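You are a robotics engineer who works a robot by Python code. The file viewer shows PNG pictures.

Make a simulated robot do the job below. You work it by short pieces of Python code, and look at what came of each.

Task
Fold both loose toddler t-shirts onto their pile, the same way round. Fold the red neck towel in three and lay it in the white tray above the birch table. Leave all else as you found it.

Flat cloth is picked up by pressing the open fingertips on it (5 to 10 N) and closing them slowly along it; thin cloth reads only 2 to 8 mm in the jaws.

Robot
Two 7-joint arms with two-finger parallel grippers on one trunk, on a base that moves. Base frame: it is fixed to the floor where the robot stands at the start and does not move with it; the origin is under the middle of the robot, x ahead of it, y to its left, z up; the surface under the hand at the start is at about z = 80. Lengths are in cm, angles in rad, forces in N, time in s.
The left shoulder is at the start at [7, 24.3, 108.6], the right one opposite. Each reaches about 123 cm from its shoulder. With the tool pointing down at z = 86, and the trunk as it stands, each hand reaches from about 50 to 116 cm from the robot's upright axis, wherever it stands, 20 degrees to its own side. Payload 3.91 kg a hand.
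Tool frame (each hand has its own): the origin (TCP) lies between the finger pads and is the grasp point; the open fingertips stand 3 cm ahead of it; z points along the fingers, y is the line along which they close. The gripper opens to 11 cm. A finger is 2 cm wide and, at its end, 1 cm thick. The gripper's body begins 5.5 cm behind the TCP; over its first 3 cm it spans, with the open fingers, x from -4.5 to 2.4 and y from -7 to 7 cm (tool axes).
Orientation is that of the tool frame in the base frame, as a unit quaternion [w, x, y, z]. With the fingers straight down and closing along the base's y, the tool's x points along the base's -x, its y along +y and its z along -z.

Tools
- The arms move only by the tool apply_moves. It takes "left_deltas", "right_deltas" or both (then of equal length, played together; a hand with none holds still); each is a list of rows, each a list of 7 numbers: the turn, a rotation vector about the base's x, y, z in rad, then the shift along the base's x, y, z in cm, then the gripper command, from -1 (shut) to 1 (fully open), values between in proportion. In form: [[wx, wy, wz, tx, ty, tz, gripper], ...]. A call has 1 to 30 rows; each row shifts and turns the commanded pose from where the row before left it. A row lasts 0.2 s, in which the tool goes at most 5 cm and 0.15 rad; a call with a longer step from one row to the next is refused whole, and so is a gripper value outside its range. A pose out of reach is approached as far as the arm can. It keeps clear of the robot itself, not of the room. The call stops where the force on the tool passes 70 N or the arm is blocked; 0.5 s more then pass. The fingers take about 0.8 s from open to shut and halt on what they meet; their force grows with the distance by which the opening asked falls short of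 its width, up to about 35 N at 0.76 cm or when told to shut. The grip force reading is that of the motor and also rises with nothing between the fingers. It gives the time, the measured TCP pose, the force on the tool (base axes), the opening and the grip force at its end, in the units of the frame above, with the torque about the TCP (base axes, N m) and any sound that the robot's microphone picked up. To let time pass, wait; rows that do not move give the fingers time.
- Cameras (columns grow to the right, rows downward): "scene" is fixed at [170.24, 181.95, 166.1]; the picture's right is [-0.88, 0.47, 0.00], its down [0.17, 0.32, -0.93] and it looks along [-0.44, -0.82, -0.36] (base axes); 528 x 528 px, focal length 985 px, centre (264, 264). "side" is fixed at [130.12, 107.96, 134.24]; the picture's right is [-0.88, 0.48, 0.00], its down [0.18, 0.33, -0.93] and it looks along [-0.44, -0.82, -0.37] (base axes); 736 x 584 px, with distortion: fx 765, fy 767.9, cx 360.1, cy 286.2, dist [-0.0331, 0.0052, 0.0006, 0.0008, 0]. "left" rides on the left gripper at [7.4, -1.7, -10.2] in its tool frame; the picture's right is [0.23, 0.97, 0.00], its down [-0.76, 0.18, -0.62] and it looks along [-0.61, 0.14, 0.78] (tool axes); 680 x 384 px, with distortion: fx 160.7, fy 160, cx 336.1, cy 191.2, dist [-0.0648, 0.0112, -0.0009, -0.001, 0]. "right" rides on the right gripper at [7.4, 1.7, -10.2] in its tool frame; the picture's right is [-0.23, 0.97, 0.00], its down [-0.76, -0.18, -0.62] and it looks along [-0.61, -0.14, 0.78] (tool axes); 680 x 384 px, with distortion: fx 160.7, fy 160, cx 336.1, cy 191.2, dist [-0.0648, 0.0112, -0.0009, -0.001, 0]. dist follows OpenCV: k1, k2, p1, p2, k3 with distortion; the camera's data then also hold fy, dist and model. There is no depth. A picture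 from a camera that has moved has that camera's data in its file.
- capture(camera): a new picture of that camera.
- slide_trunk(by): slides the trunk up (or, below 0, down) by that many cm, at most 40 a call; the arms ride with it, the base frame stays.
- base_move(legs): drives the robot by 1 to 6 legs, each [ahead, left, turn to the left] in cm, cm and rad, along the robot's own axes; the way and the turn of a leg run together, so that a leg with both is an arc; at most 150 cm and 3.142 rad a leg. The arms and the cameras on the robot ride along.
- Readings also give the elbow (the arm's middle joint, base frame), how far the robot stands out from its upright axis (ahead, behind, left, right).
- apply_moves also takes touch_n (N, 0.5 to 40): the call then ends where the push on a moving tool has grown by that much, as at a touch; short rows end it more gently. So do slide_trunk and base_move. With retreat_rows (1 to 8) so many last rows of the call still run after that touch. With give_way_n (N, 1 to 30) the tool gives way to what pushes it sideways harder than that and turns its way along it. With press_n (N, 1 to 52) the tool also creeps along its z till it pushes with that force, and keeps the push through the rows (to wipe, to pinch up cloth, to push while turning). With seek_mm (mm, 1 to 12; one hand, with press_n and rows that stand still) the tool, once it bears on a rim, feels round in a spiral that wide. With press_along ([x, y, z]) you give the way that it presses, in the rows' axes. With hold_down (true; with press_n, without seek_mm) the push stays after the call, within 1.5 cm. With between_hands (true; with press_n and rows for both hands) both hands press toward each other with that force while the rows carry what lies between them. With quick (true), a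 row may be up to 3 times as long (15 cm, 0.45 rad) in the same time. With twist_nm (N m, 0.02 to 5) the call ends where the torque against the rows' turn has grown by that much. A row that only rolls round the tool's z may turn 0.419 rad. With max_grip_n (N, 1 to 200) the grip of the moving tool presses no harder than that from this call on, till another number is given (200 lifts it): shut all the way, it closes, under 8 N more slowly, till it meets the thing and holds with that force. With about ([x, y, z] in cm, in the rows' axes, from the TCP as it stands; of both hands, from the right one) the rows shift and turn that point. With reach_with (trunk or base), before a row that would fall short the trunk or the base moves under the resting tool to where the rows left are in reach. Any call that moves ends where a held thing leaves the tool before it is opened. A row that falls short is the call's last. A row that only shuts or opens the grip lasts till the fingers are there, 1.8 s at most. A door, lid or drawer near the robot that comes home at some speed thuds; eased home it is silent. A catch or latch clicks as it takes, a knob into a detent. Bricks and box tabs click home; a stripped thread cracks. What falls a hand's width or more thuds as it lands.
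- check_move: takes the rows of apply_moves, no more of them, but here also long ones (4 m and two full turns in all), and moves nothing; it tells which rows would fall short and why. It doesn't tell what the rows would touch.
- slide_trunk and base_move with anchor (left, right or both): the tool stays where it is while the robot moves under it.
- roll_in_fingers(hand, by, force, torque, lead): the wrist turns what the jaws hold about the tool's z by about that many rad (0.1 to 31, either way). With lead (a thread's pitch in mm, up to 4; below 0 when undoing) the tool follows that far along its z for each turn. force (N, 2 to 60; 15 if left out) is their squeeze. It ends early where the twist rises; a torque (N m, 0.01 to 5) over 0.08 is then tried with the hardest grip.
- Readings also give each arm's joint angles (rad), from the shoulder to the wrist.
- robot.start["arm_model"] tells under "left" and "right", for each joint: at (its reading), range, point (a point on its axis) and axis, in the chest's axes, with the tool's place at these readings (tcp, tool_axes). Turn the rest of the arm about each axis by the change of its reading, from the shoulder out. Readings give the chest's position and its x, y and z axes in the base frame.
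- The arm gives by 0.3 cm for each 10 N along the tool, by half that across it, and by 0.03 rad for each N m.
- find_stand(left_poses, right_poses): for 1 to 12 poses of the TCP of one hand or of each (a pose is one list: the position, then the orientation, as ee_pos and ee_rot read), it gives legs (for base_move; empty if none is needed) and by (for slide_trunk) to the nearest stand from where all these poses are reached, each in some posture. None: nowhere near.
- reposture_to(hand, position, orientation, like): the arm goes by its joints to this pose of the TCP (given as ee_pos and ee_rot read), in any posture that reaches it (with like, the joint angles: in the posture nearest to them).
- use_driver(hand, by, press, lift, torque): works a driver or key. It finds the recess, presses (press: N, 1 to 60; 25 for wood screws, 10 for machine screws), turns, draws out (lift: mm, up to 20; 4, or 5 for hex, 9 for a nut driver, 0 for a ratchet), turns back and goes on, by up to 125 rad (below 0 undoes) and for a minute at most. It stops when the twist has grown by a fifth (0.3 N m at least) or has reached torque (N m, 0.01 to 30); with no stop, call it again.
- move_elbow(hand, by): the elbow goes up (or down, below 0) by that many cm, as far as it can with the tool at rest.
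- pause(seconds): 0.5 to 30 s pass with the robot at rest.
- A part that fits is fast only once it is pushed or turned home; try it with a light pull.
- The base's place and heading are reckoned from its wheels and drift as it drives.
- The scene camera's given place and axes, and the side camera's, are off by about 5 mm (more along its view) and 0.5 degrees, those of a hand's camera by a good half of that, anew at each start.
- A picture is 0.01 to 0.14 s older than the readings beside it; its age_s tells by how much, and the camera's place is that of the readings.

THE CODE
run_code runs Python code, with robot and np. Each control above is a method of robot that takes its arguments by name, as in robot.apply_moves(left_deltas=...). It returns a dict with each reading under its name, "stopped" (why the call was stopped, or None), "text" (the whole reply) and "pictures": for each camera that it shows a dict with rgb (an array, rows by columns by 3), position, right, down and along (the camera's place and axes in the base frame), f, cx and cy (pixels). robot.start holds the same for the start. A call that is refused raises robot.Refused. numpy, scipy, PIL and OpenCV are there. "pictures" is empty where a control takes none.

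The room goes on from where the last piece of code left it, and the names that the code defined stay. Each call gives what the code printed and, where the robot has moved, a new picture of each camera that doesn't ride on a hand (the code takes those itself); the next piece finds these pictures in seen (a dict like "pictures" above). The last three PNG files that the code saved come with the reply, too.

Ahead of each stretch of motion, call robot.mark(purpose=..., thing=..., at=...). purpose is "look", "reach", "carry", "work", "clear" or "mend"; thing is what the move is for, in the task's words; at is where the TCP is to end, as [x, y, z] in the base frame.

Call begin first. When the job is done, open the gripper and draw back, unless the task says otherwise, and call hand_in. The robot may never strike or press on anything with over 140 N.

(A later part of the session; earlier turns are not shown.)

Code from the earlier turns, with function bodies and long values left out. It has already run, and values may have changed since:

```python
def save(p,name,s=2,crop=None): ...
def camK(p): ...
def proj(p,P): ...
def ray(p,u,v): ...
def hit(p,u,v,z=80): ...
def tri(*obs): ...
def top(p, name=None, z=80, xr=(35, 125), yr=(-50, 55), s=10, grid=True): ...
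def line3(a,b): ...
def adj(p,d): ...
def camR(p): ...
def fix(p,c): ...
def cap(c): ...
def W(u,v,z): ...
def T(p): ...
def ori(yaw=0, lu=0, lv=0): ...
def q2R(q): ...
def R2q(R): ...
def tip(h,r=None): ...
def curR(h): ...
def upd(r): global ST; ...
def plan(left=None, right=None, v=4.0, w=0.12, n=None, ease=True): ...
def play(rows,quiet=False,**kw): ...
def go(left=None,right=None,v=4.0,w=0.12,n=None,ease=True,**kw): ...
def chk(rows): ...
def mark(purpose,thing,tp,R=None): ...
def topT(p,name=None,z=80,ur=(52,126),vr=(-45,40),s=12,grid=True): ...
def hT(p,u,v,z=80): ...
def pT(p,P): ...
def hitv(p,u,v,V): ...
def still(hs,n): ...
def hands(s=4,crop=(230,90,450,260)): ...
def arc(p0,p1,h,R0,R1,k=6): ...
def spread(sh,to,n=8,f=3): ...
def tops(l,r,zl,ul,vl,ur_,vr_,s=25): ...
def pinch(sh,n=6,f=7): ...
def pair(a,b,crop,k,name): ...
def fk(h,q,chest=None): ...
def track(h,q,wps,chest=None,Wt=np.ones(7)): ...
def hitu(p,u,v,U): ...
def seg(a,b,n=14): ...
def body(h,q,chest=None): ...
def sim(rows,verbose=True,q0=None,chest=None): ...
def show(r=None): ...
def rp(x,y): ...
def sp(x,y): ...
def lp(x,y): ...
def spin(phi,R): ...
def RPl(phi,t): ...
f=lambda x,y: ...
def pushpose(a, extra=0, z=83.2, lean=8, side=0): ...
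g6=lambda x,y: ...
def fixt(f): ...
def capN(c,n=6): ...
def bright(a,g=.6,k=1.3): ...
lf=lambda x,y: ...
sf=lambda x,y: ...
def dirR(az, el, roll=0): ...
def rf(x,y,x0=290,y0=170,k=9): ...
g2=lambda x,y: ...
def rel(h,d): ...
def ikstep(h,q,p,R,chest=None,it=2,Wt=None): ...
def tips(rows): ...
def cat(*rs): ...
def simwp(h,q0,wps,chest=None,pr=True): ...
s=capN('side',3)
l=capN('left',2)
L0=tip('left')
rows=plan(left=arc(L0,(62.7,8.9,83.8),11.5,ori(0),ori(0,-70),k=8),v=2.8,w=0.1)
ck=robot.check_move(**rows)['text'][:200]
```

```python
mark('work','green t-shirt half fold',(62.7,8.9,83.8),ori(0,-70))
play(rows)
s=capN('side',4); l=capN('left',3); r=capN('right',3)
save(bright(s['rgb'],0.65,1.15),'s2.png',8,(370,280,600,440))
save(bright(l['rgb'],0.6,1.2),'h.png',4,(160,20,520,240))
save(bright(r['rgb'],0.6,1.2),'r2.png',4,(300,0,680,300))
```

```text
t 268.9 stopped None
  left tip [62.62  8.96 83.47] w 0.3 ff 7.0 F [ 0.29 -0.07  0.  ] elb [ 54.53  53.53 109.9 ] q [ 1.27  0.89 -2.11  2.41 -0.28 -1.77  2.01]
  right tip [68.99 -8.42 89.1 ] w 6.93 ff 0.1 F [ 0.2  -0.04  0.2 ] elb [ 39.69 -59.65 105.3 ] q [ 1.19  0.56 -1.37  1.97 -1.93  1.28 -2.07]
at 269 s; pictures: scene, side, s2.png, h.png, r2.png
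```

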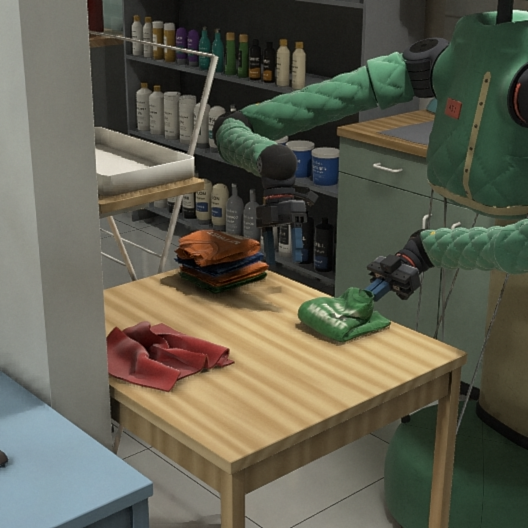

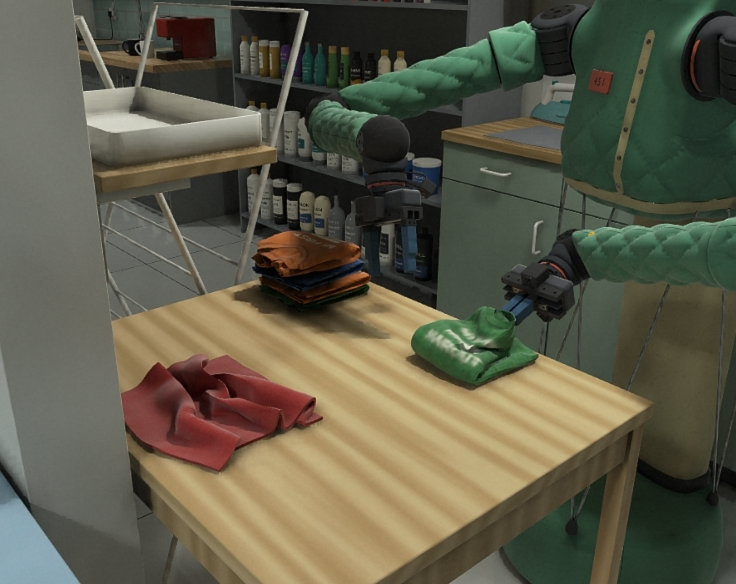

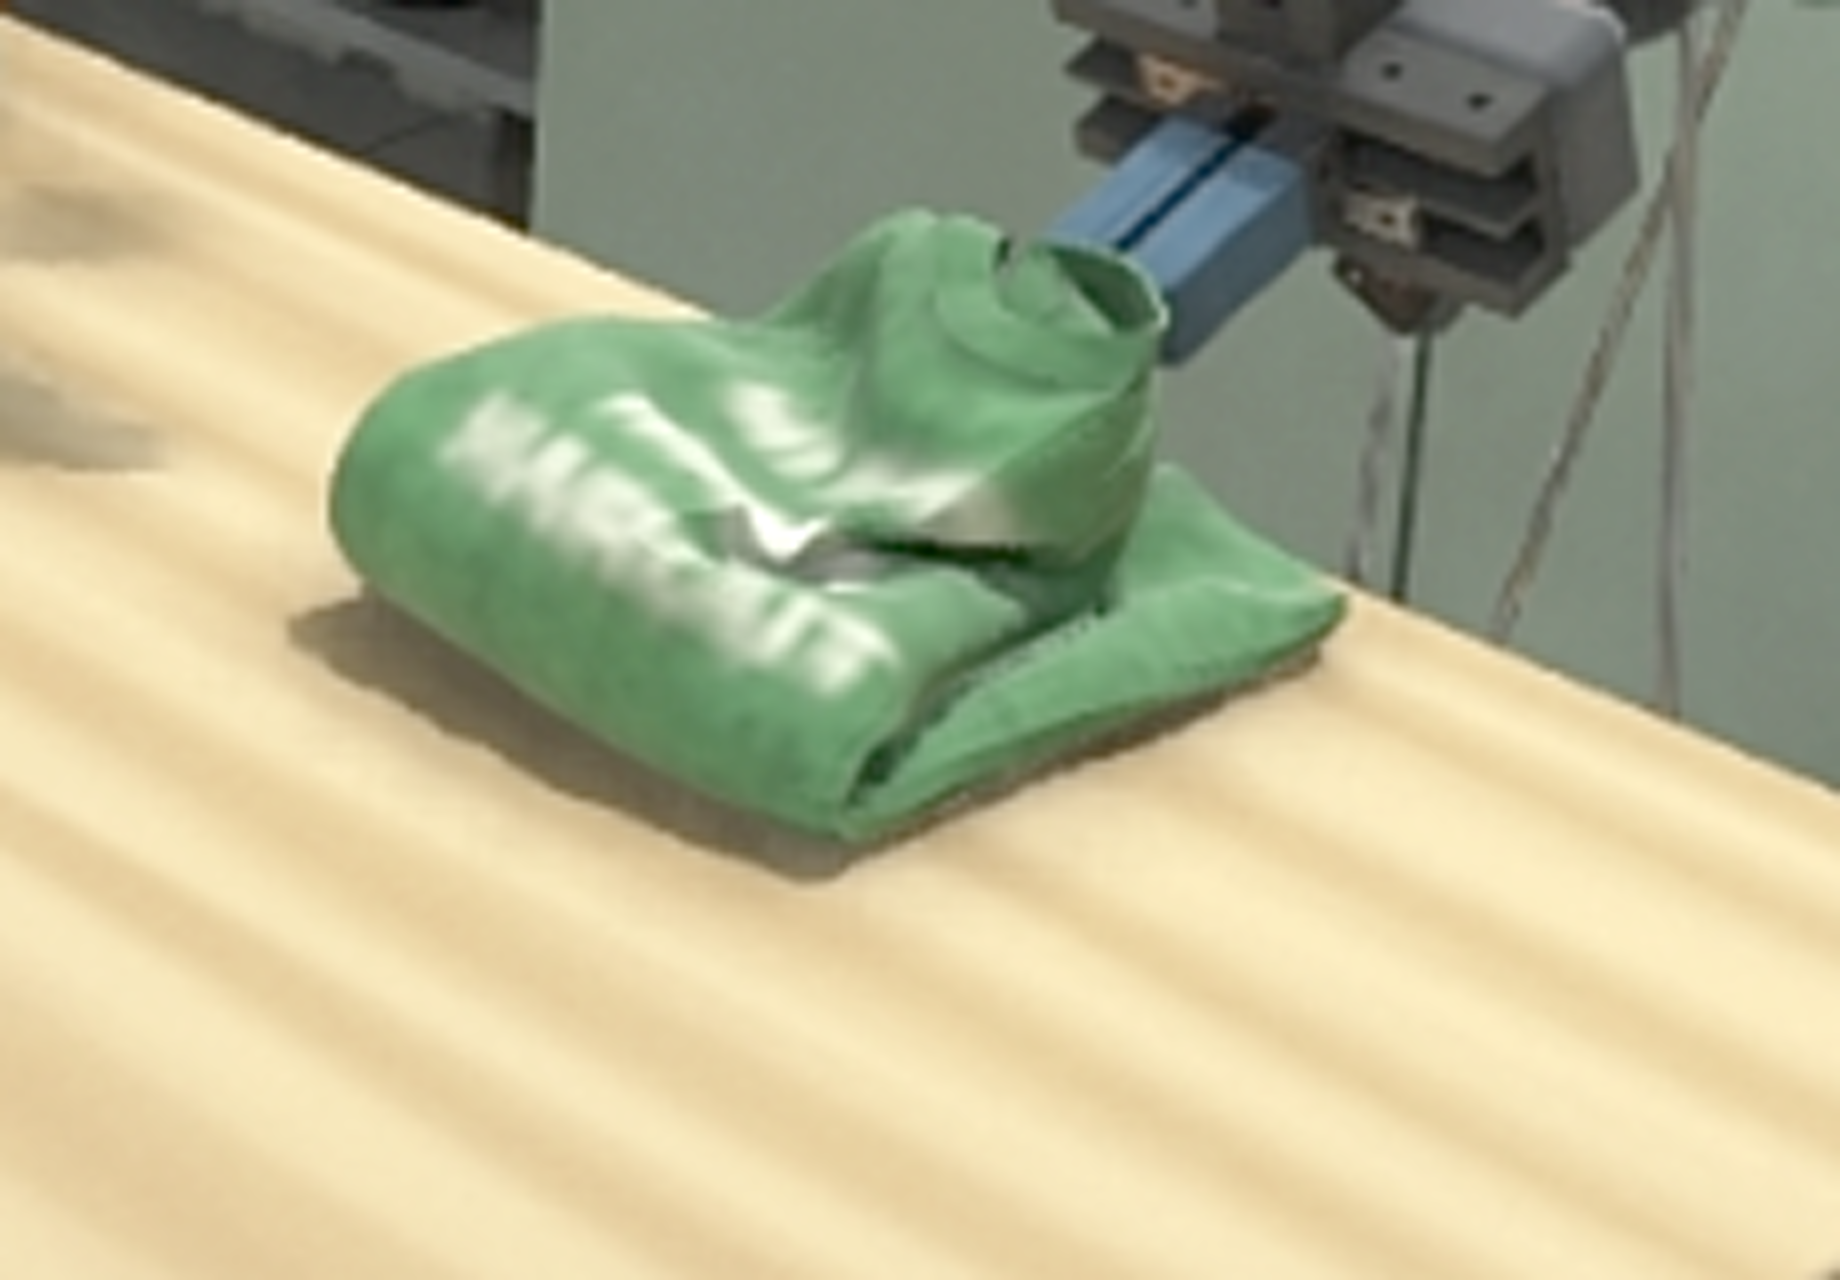

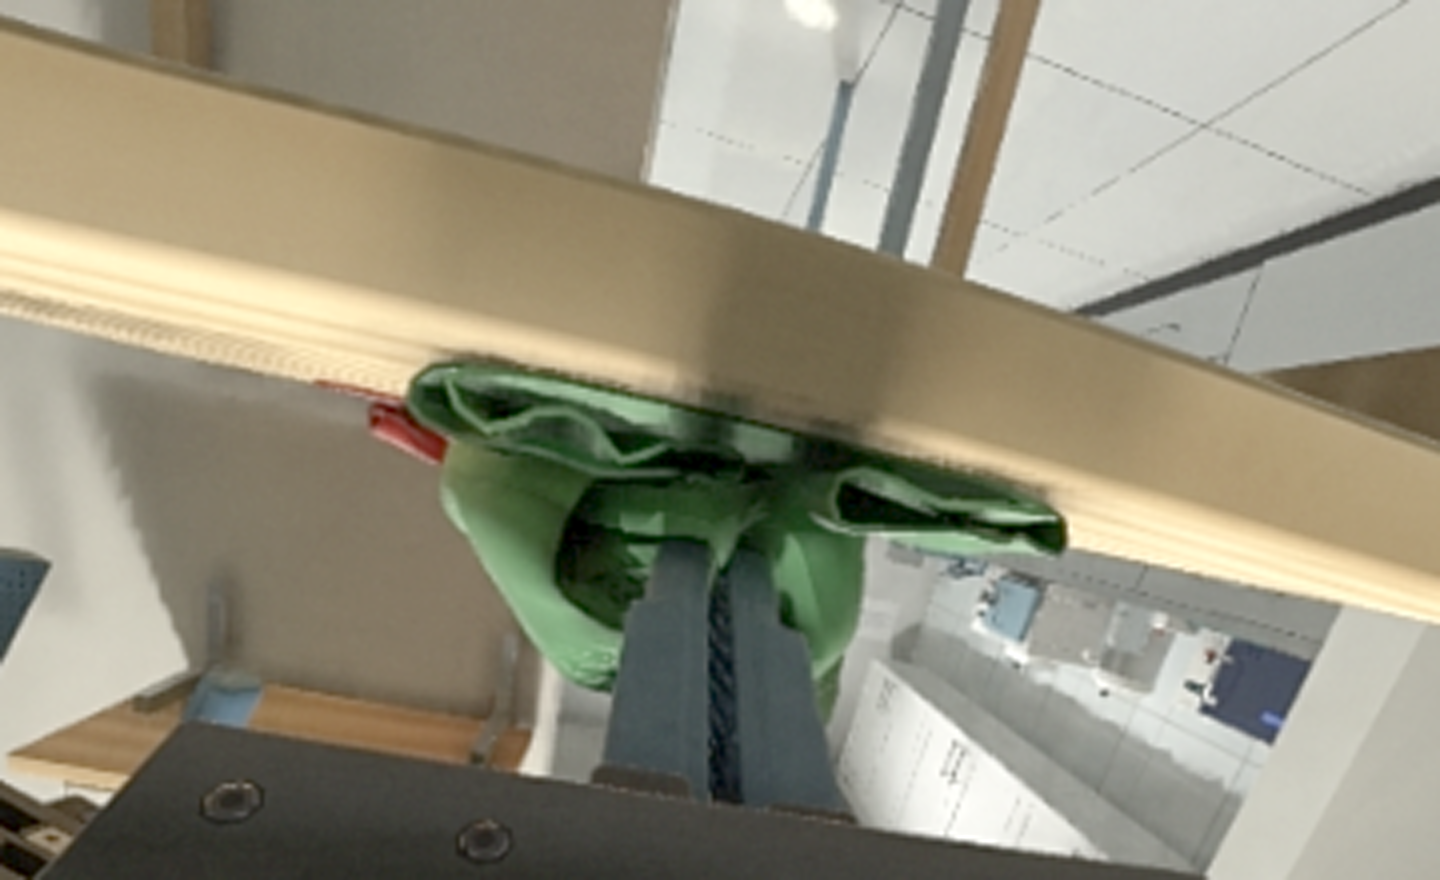

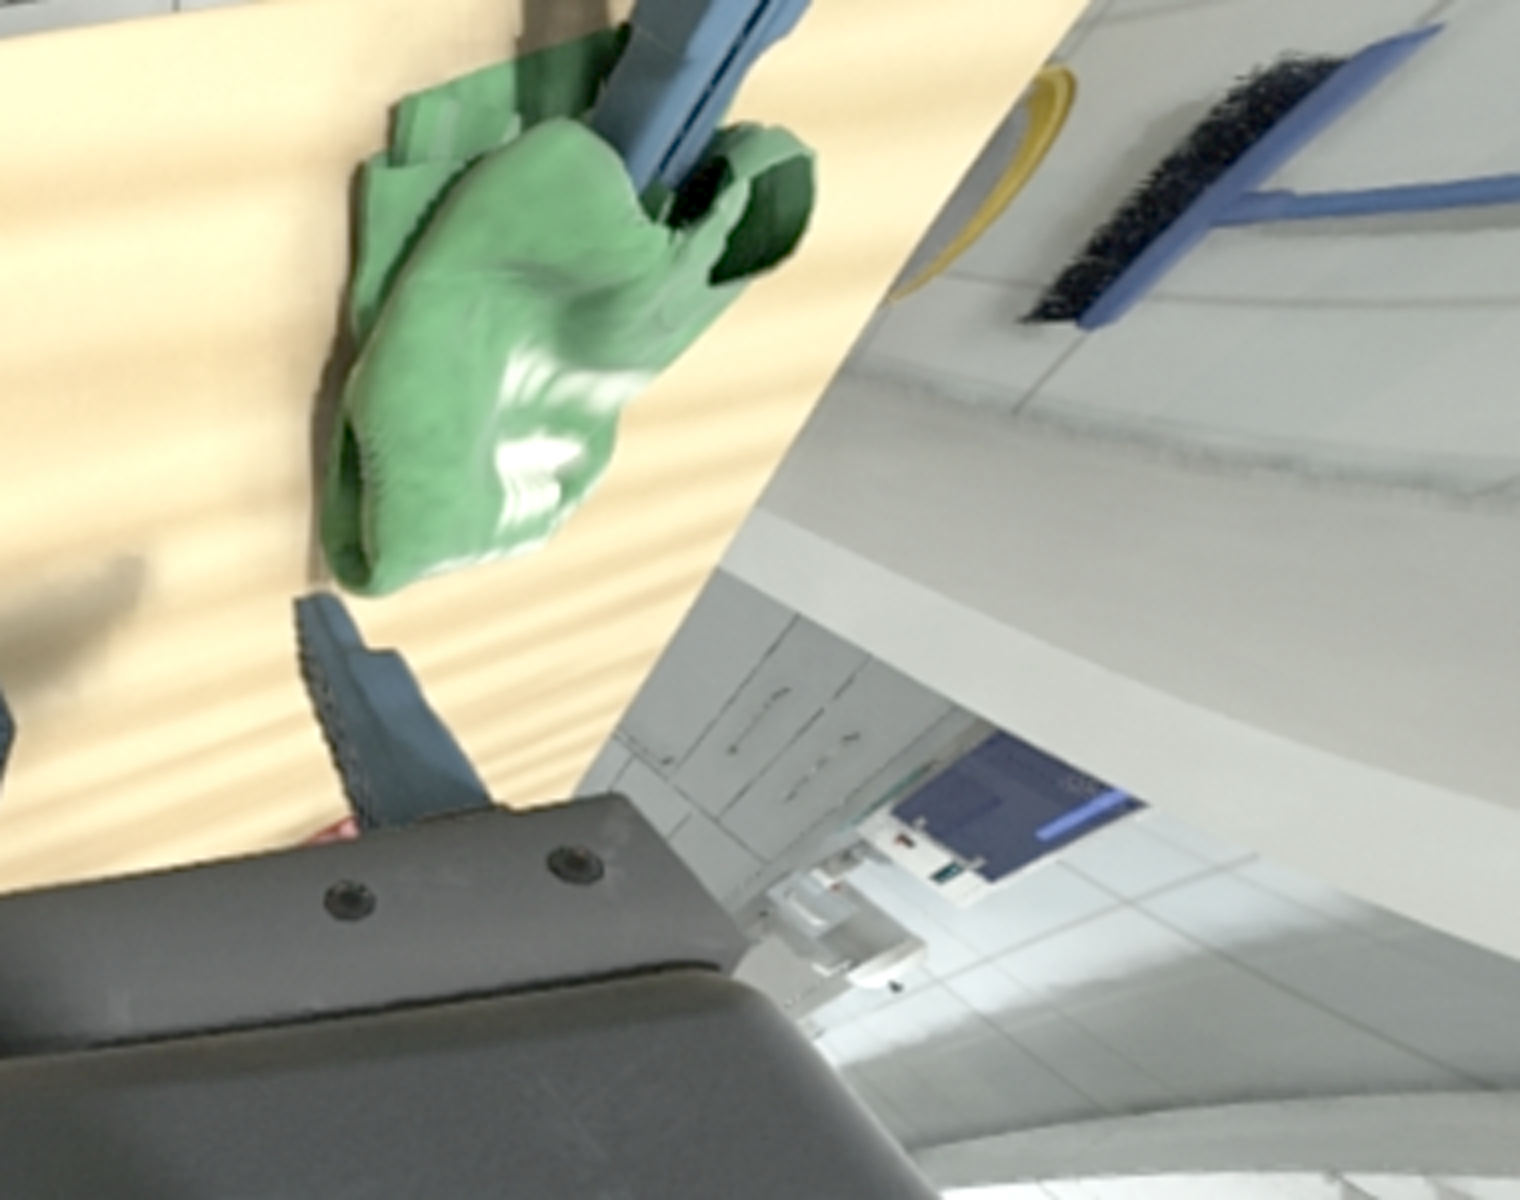

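```python
mark('clear','green t-shirt collar',(57,8.9,84.5),ori(0,-78))
rows=plan(left=[((62.3,8.9,83.4),ori(0,-71),2.5),((61.5,8.9,83.2),ori(0,-73),5.0),((59.5,8.9,83.4),ori(0,-77),5.5),((56.8,8.9,84),ori(0,-80),5.5)],v=1.0,w=0.05,n=9)
ck=robot.check_move(**rows)['text'][:200];print(ck);sim(rows)
play(rows)
s=capN('side',4); l=capN('left',3); r=capN('right',3)
save(bright(s['rgb'],0.65,1.15),'s2.png',8,(370,280,600,440))
save(bright(l['rgb'],0.6,1.2),'h.png',4,(160,20,520,240))
save(bright(r['rgb'],0.6,1.2),'r2.png',4,(300,0,680,300))
```

```text
every row is in reach
9 rows; tight: {'left joint': (0.07, 8, 4), 'right pile': (6.88, 0, 'body')}
    left elbow [ 48.95  55.31 100.29] [ 0.95  0.9  -1.93  2.44 -0.67 -1.88  1.82]
    right elbow [ 39.83 -59.72 105.29] [ 1.19  0.56 -1.37  1.97 -1.93  1.28 -2.07]
t 271.2 stopped None
  left tip [56.85  8.85 84.07] w 5.52 ff 0.1 F [ 0.29 -0.07 -0.1 ] elb [ 49.58  54.73 100.9 ] q [ 0.98  0.89 -1.95  2.44 -0.66 -1.89  1.84]
  right tip [69.   -8.43 89.09] w 6.93 ff 0.0 F [-0.08  0.12  0.  ] elb [ 39.69 -59.65 105.3 ] q [ 1.19  0.55 -1.37  1.97 -1.93  1.27 -2.07]
at 271 s; pictures: scene, side, s2.png, h.png, r2.png
```

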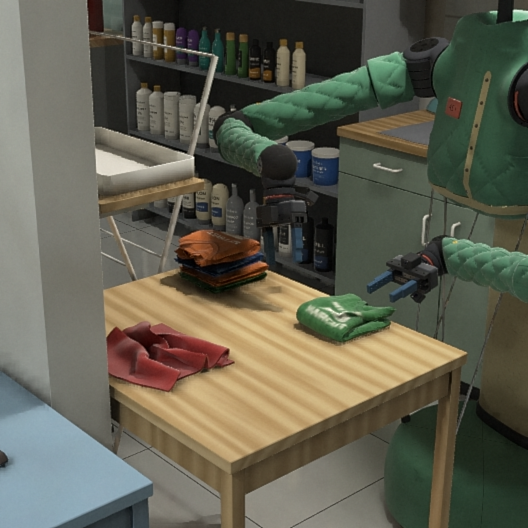

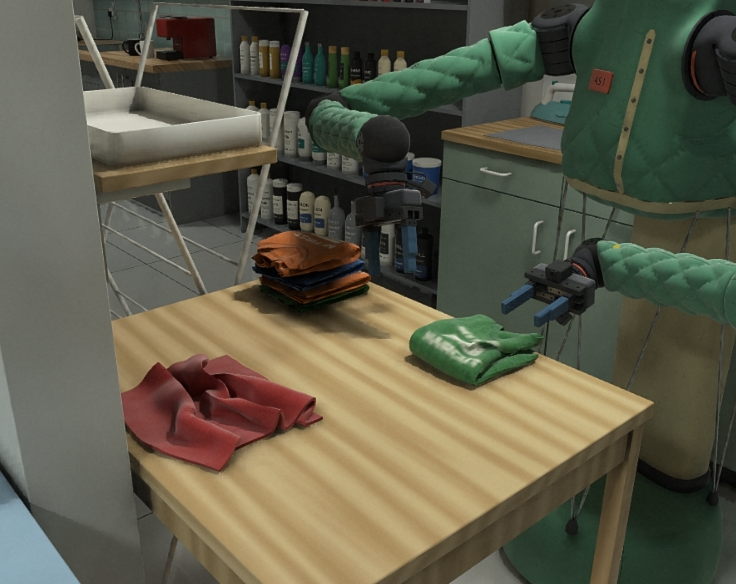

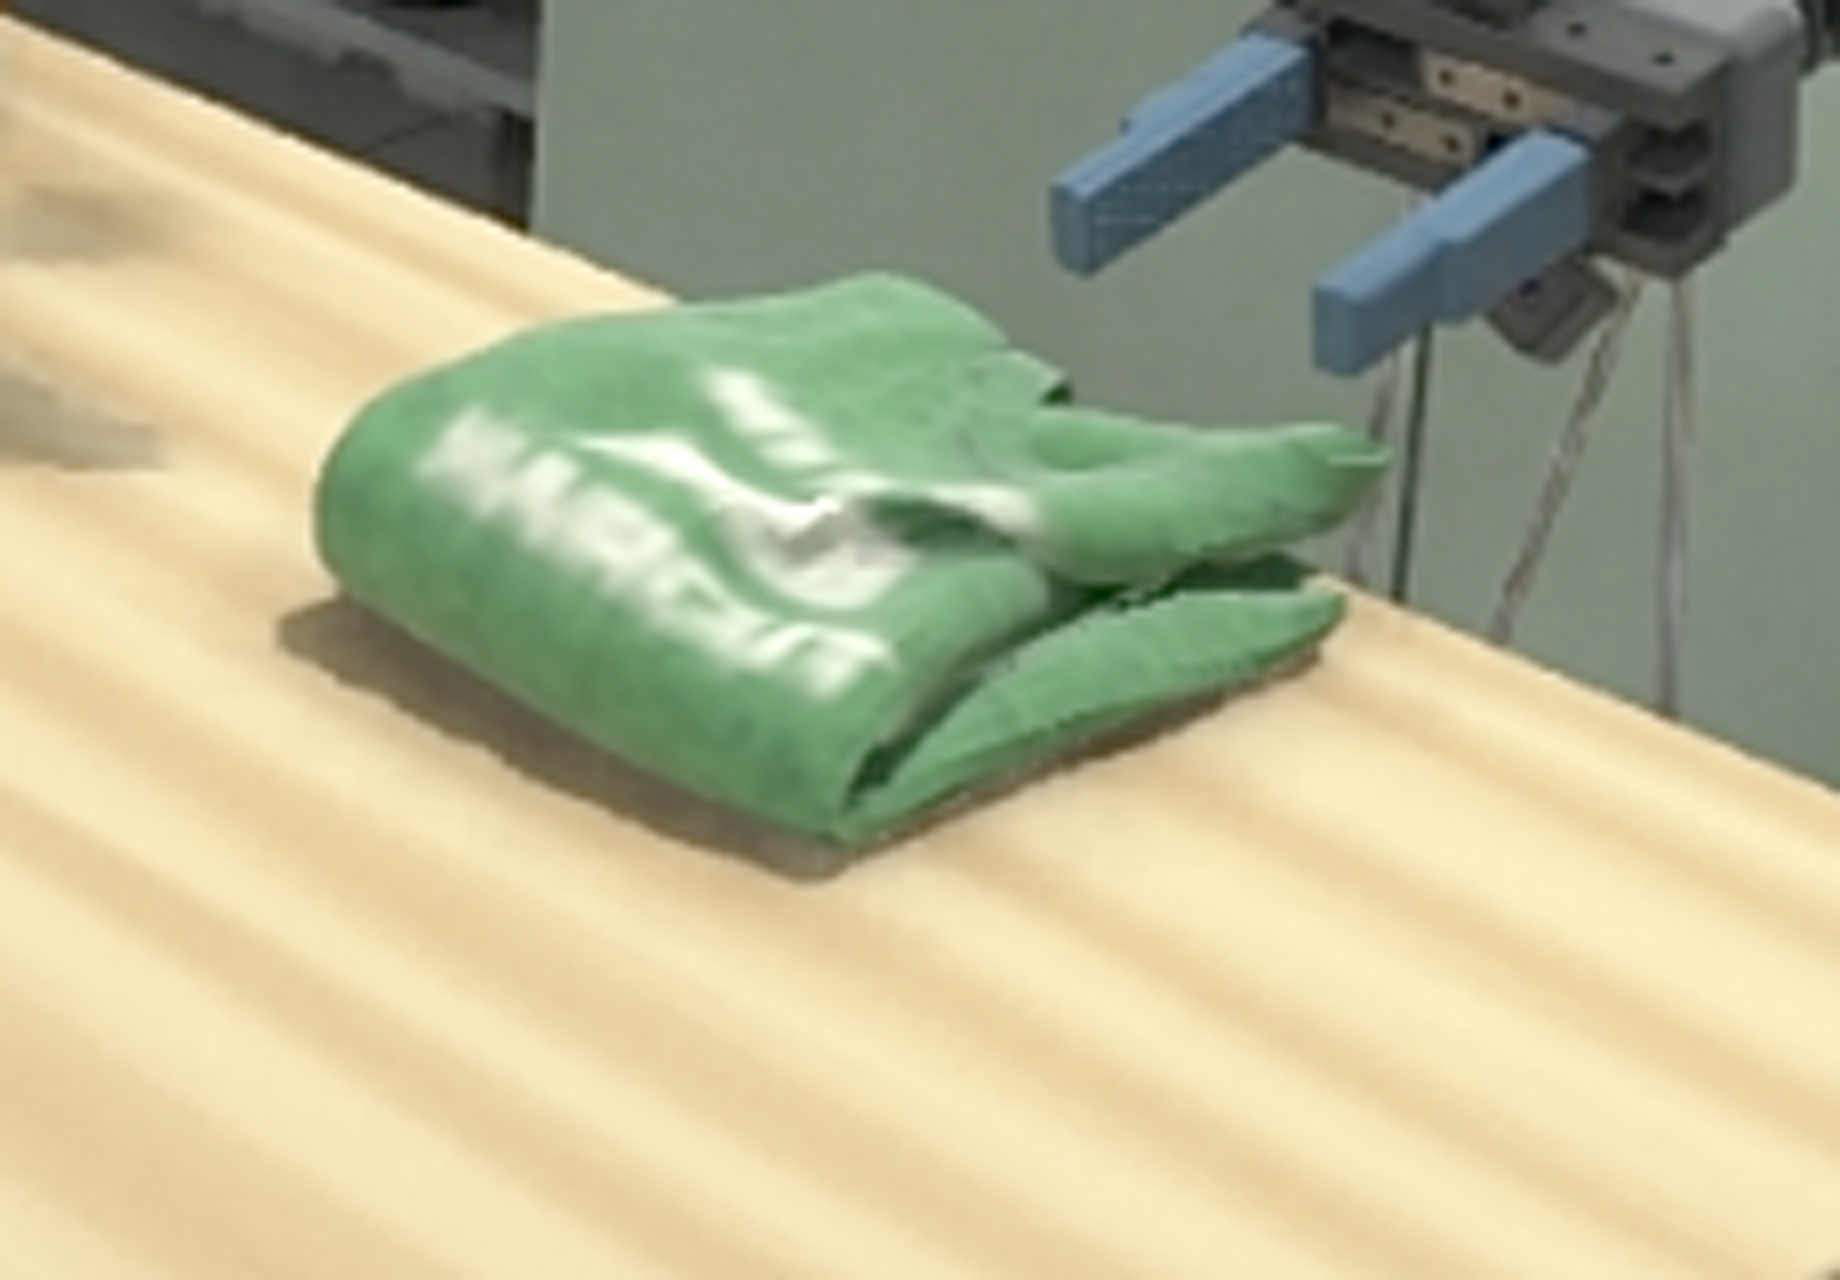

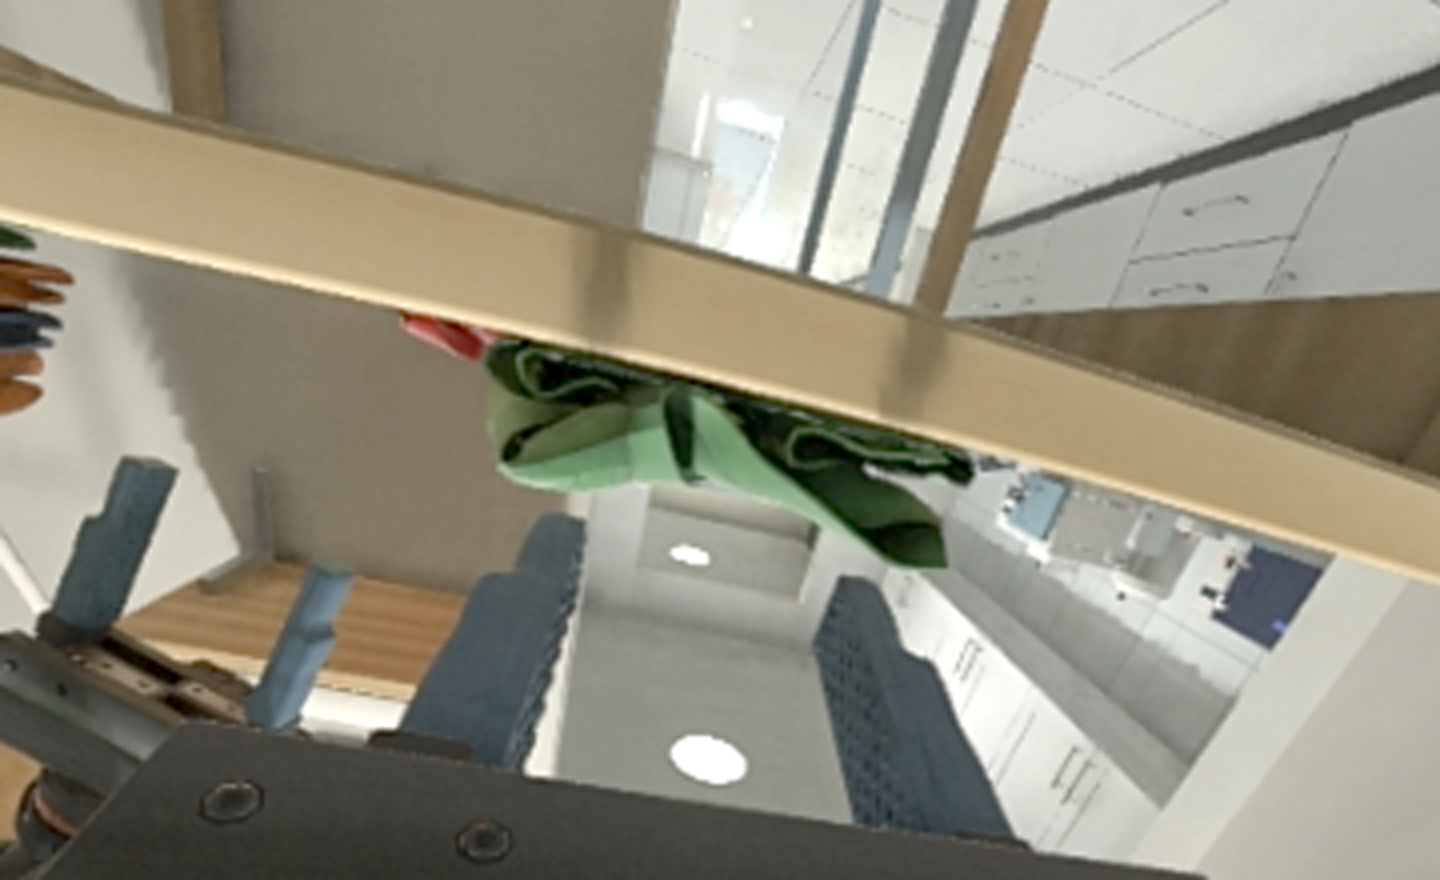

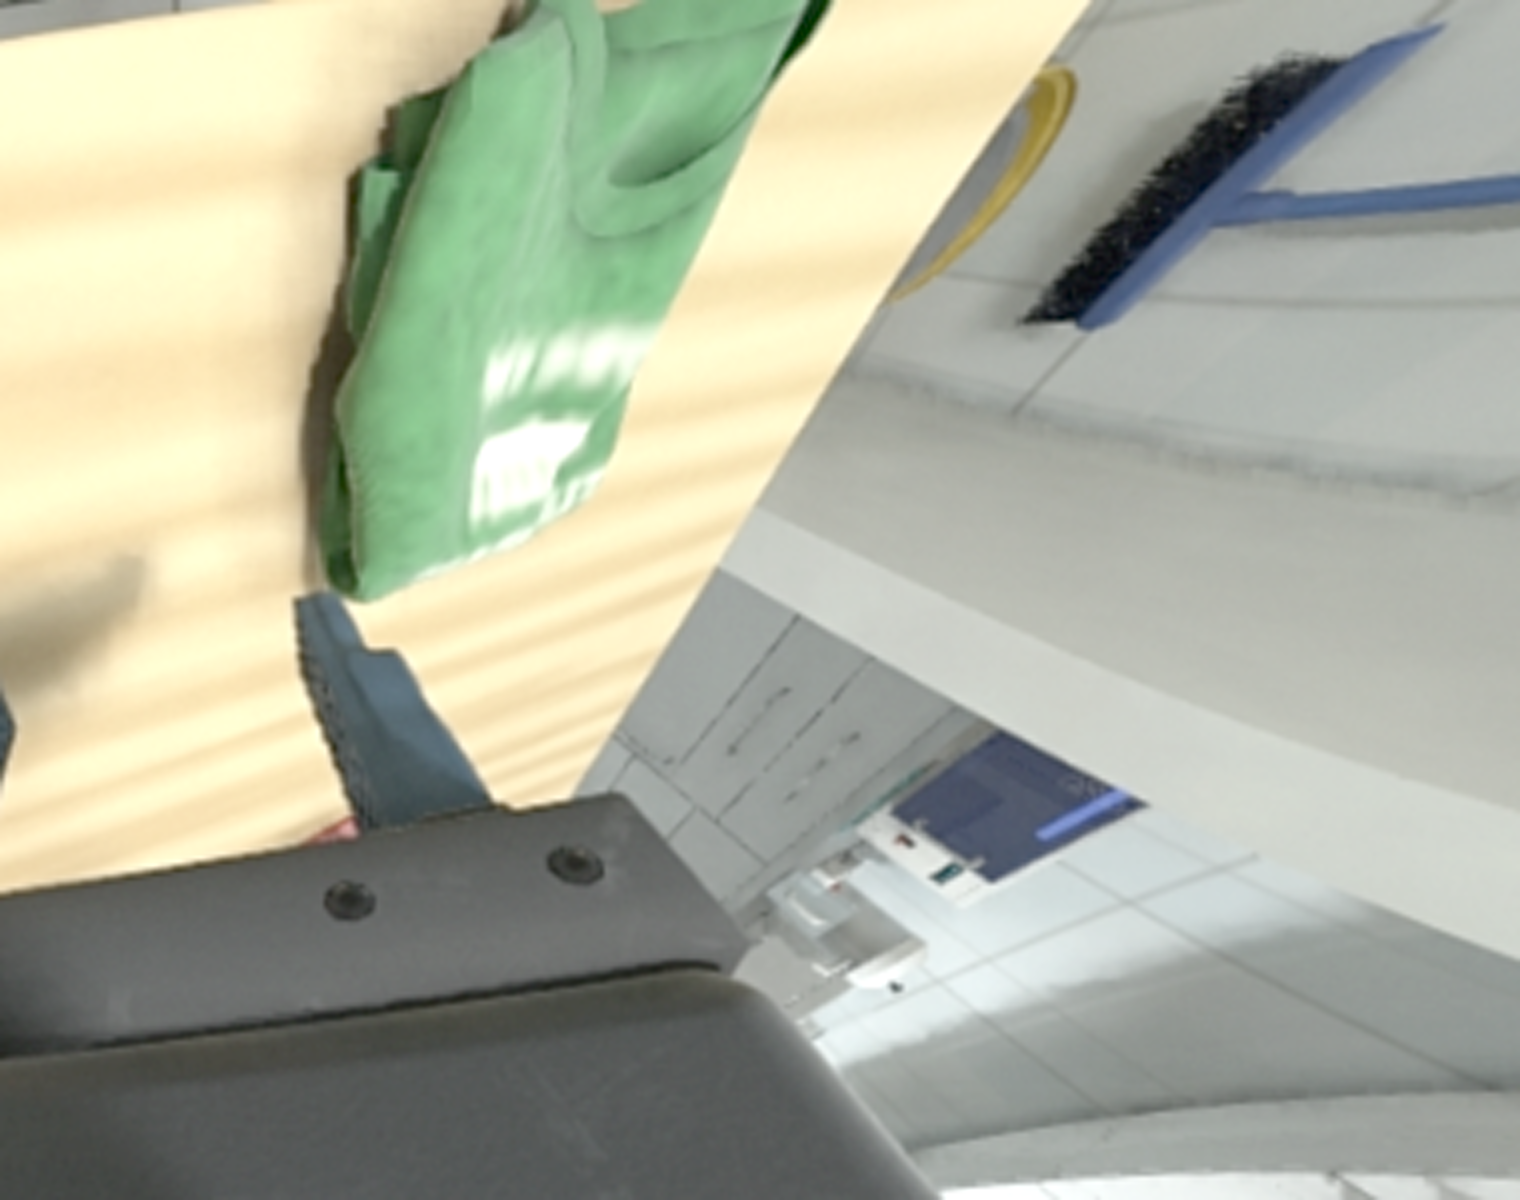

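```python
sp=lambda x,y:(370+x/8,280+y/8); rp=lambda x,y:(300+x/4,y/4); lp=lambda x,y:(160+x/4,20+y/4)
print('far-left bottom corner',hT(s,*sp(845,842),80.6),hT(s,*sp(845,842),81.2))
print('hem-left',hT(s,*sp(1345,605),81.2))
X,e=tri((s,*sp(1388,458)),(l,*lp(945,566)));print('L neck',T(X),e)
X,e=tri((s,*sp(1065,385)),(l,*lp(690,470)));print('R neck',T(X),e)
X,e=tri((s,*sp(320,520)),(r,*rp(365,598)));print('far right',T(X),e)
X,e=tri((s,*sp(875,272)),(r,*rp(478,55)));print('R shoulder',T(X),e)
print('far edge from right cam',hT(r,*rp(365,598),82),hT(r,*rp(470,570),83),hT(r,*rp(570,510),83))
topT(s,'t.png',z=82,ur=(54,84),vr=(-4,22),s=34)
```

```text
far-left bottom corner [75.26 15.9  80.6 ] [76.11 16.59 81.2 ]
hem-left [61.88 16.69 81.2 ]
L neck [59.3  15.5  83.08] [0.042622039720570715, 0.04262203972058616]
R neck [60.1   8.31 82.29] [0.02901211403024823, 0.029012114030255543]
far right [75.66  3.04 82.19] [0.11182711585886615, 0.1118271158588822]
R shoulder [59.97  3.21 82.97] [0.052664882953498596, 0.052664882953493565]
far edge from right cam [75.76  3.28 82.  ] [75.29  7.63 83.  ] [73.93 12.35 83.  ]
at 271 s; pictures: t.png
```

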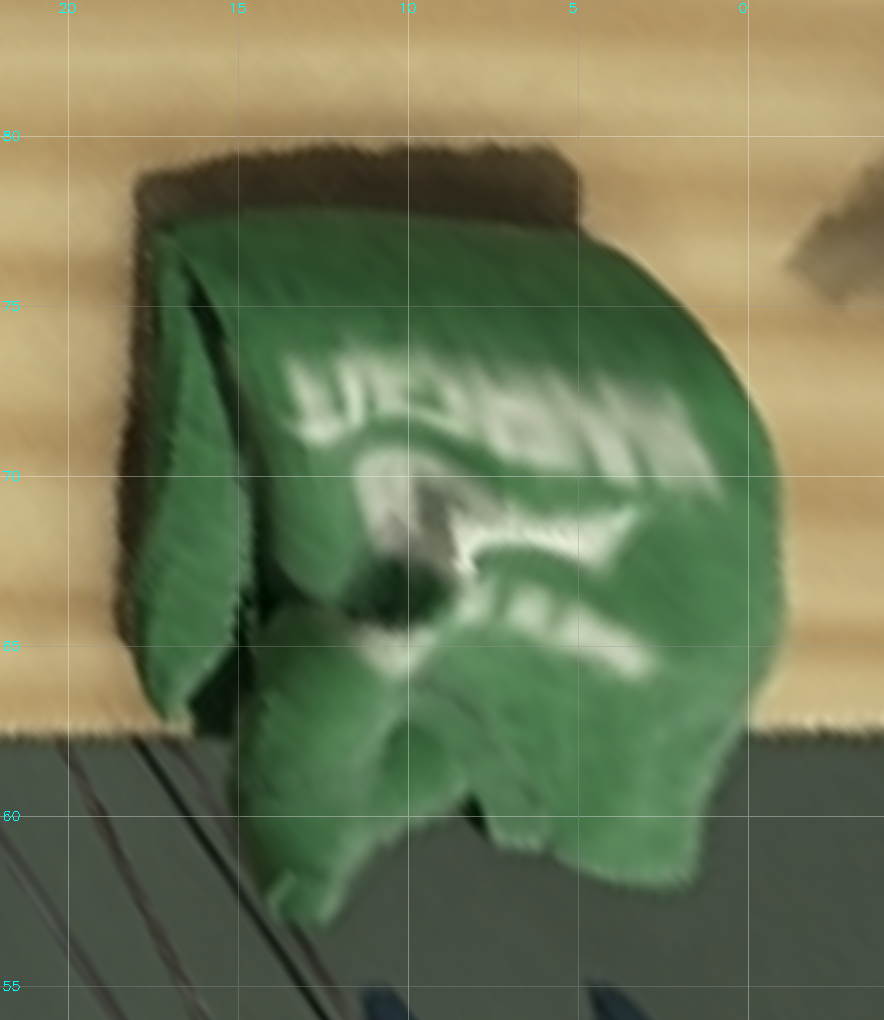

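```python
RP=ori(90,-86)
rows=plan(left=[((56.6,9.1,83.6),ori(40,-83),5.8),((57,9.1,83),ori(75,-85),6),((58.0,9.1,82.7),RP,6)],
          right=[((76,0,87.5),ori(2,-6,-12),7),((78.8,8.6,85),ori(0,-2,-3),7),((78.3,9.1,80.7),ori(0,0,0),7)],v=3,w=0.14)
ck=robot.check_move(**rows)['text'][:300];print(ck);sim(rows)
```

```text
every row is in reach
13 rows; tight: {'left joint': (0.0, 10, 7)}
    left elbow [24.29 57.83 83.6 ] [ 0.05  0.82 -0.96  2.37 -1.   -1.4   3.  ]
    right elbow [ 52.57 -34.13 106.33] [ 1.26  0.03 -1.54  1.36 -1.88  1.53 -2.03]
at 271 s; pictures: scene, side
```

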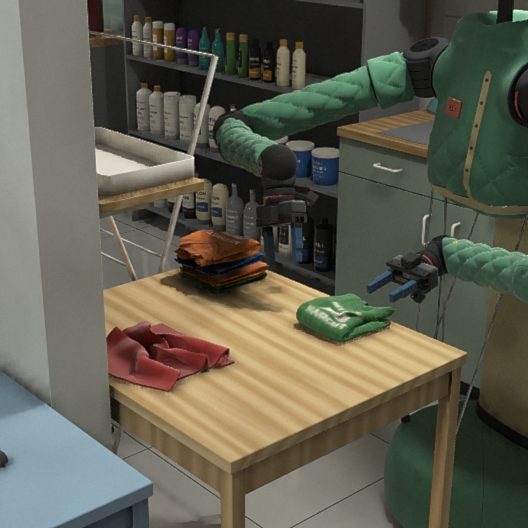

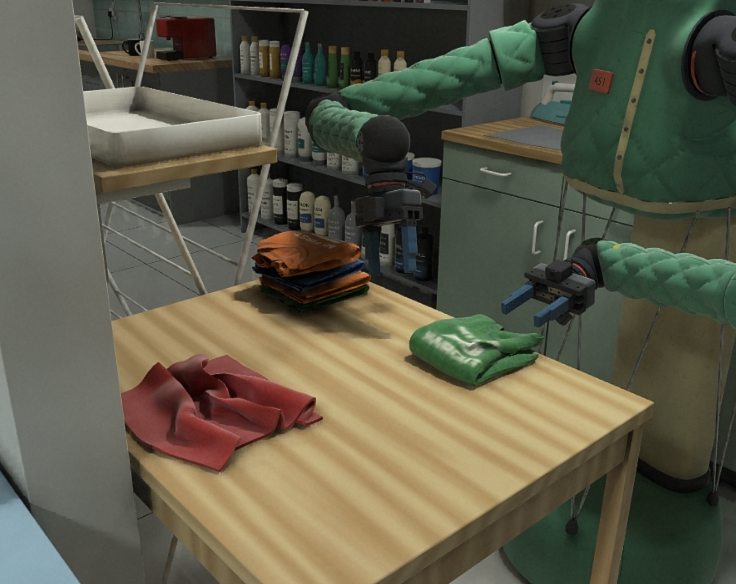

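```python
mark('reach','green t-shirt folded',(58,9.1,82.7),RP)
play(rows)
l=capN('left',3); r=capN('right',3)
save(bright(l['rgb'],0.6,1.2),'h.png',4,(160,20,520,260))
topT(r,'t.png',z=83,ur=(54,84),vr=(-4,22),s=34)
```

```text
t 275.1 stopped None
  left tip [57.93  9.16 82.61] w 5.82 ff 0.1 F [ 0.37 -0.18 -0.3 ] elb [21.5  56.99 82.1 ] q [-0.02  0.78 -0.88  2.36 -1.03 -1.33  3.01]
  right tip [78.22  9.17 80.76] w 6.93 ff 0.1 F [0. 0. 0.] elb [ 52.47 -34.42 106.5 ] q [ 1.27  0.03 -1.54  1.37 -1.88  1.52 -2.02]
at 275 s; pictures: scene, side, h.png, t.png
```

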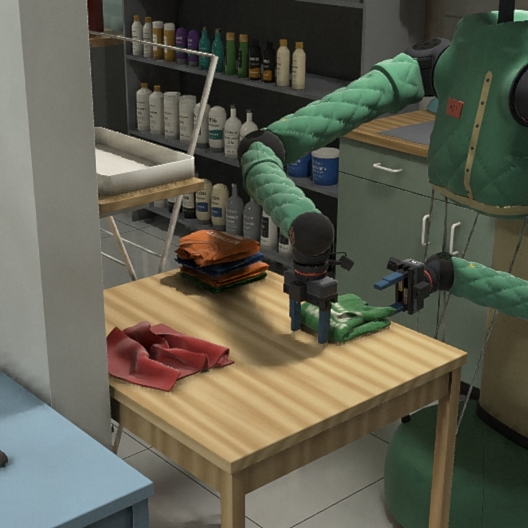

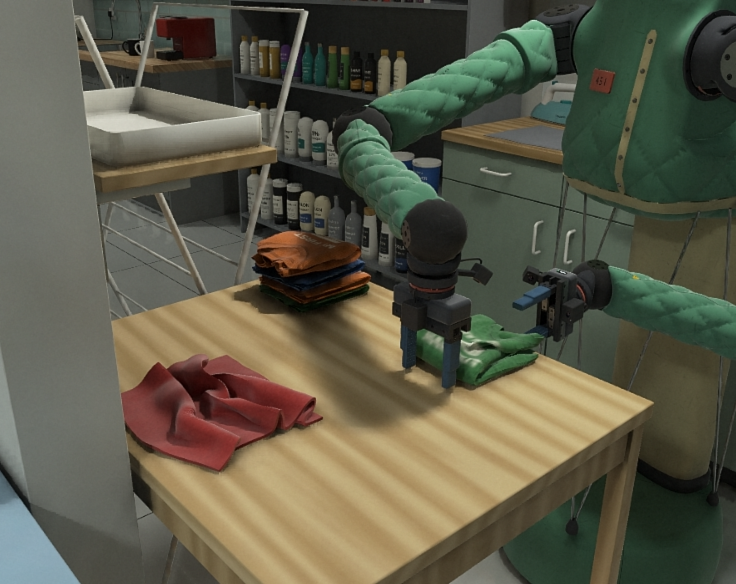

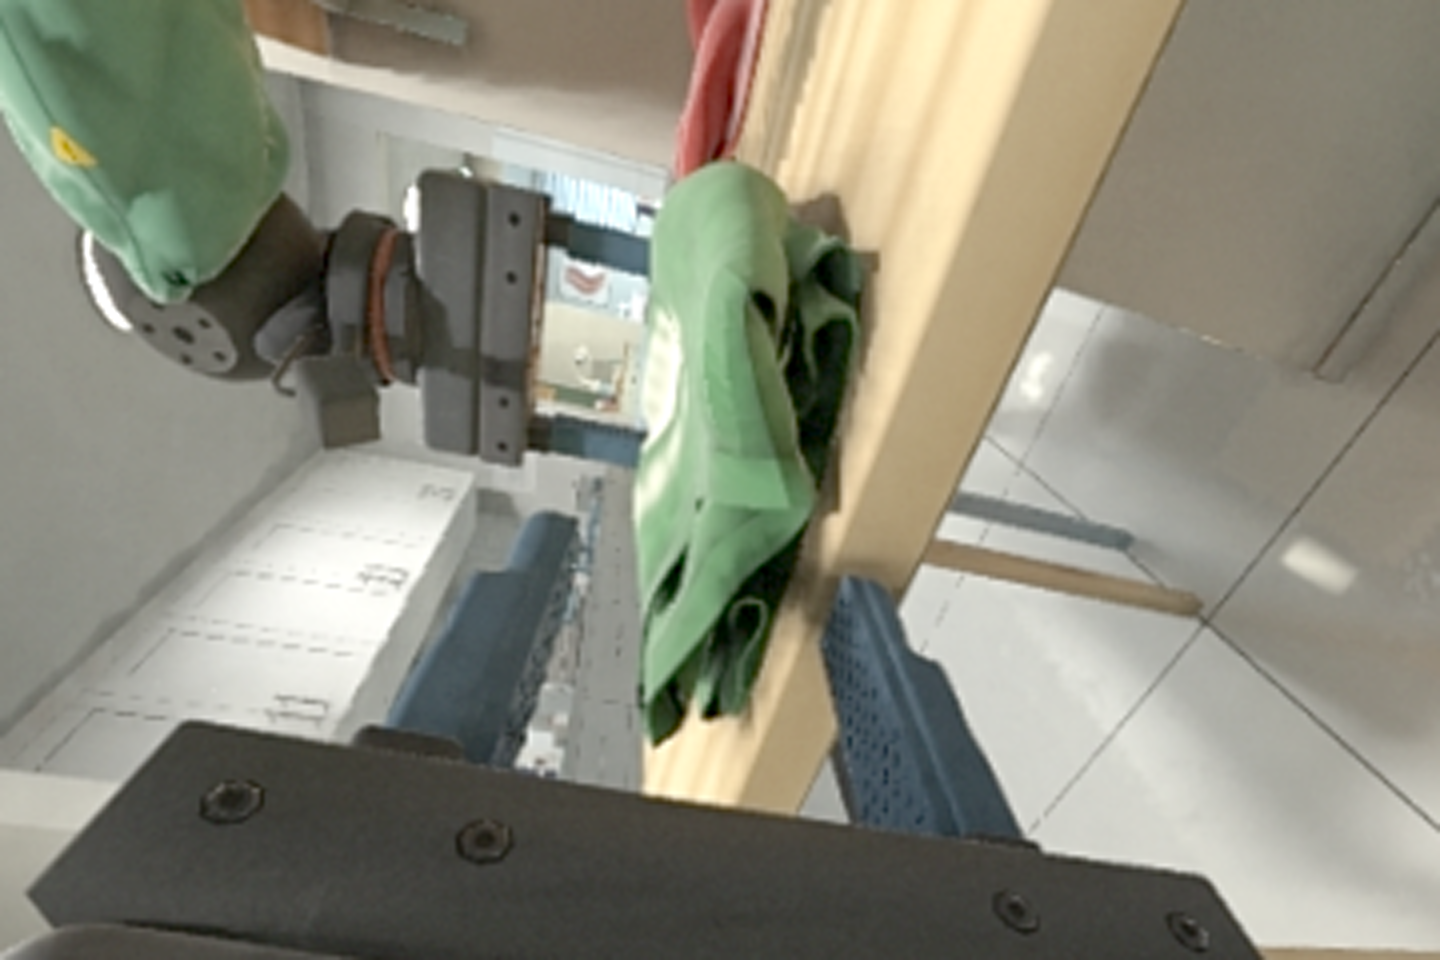

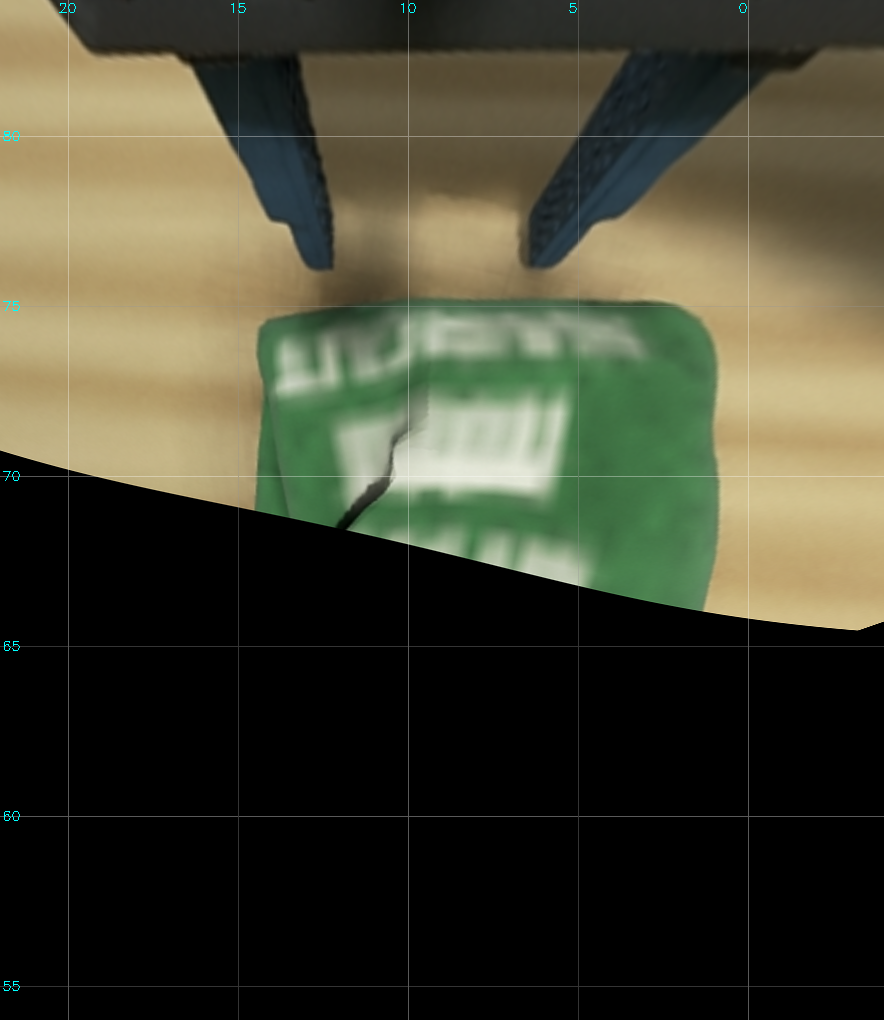

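```python
mark('work','green t-shirt folded',(69.3,8.7,80.6),ori(0))
go(left=[((58.0,8.6,82.6),RP,6),((58.0,8.6,82.6),RP,6)],right=[((76.3,8.7,80.55),ori(0),7),((69.3,8.7,80.55),ori(0),7)],v=1.2)
l=capN('left',3); r=capN('right',3); s=capN('side',3)
save(bright(l['rgb'],0.6,1.2),'h.png',4,(160,20,520,280))
save(bright(s['rgb'],0.65,1.15),'s2.png',8,(410,260,620,410))
topT(r,'t.png',z=82.5,ur=(50,76),vr=(-4,22),s=34)
```

```text
t 277.4 stopped None
  left tip [58.03  8.59 82.62] w 5.82 ff 0.1 F [ 0.12  0.08 -0.1 ] elb [18.44 55.21 80.1 ] q [-0.08  0.72 -0.8   2.36 -1.04 -1.27  2.96]
  right tip [69.34  8.7  80.55] w 6.93 ff 0.1 F [0.31 0.03 0.4 ] elb [ 51.  -38.3 104.7] q [ 1.23  0.11 -1.55  1.61 -1.91  1.56 -1.85]
at 278 s; pictures: scene, side, h.png, s2.png, t.png
```

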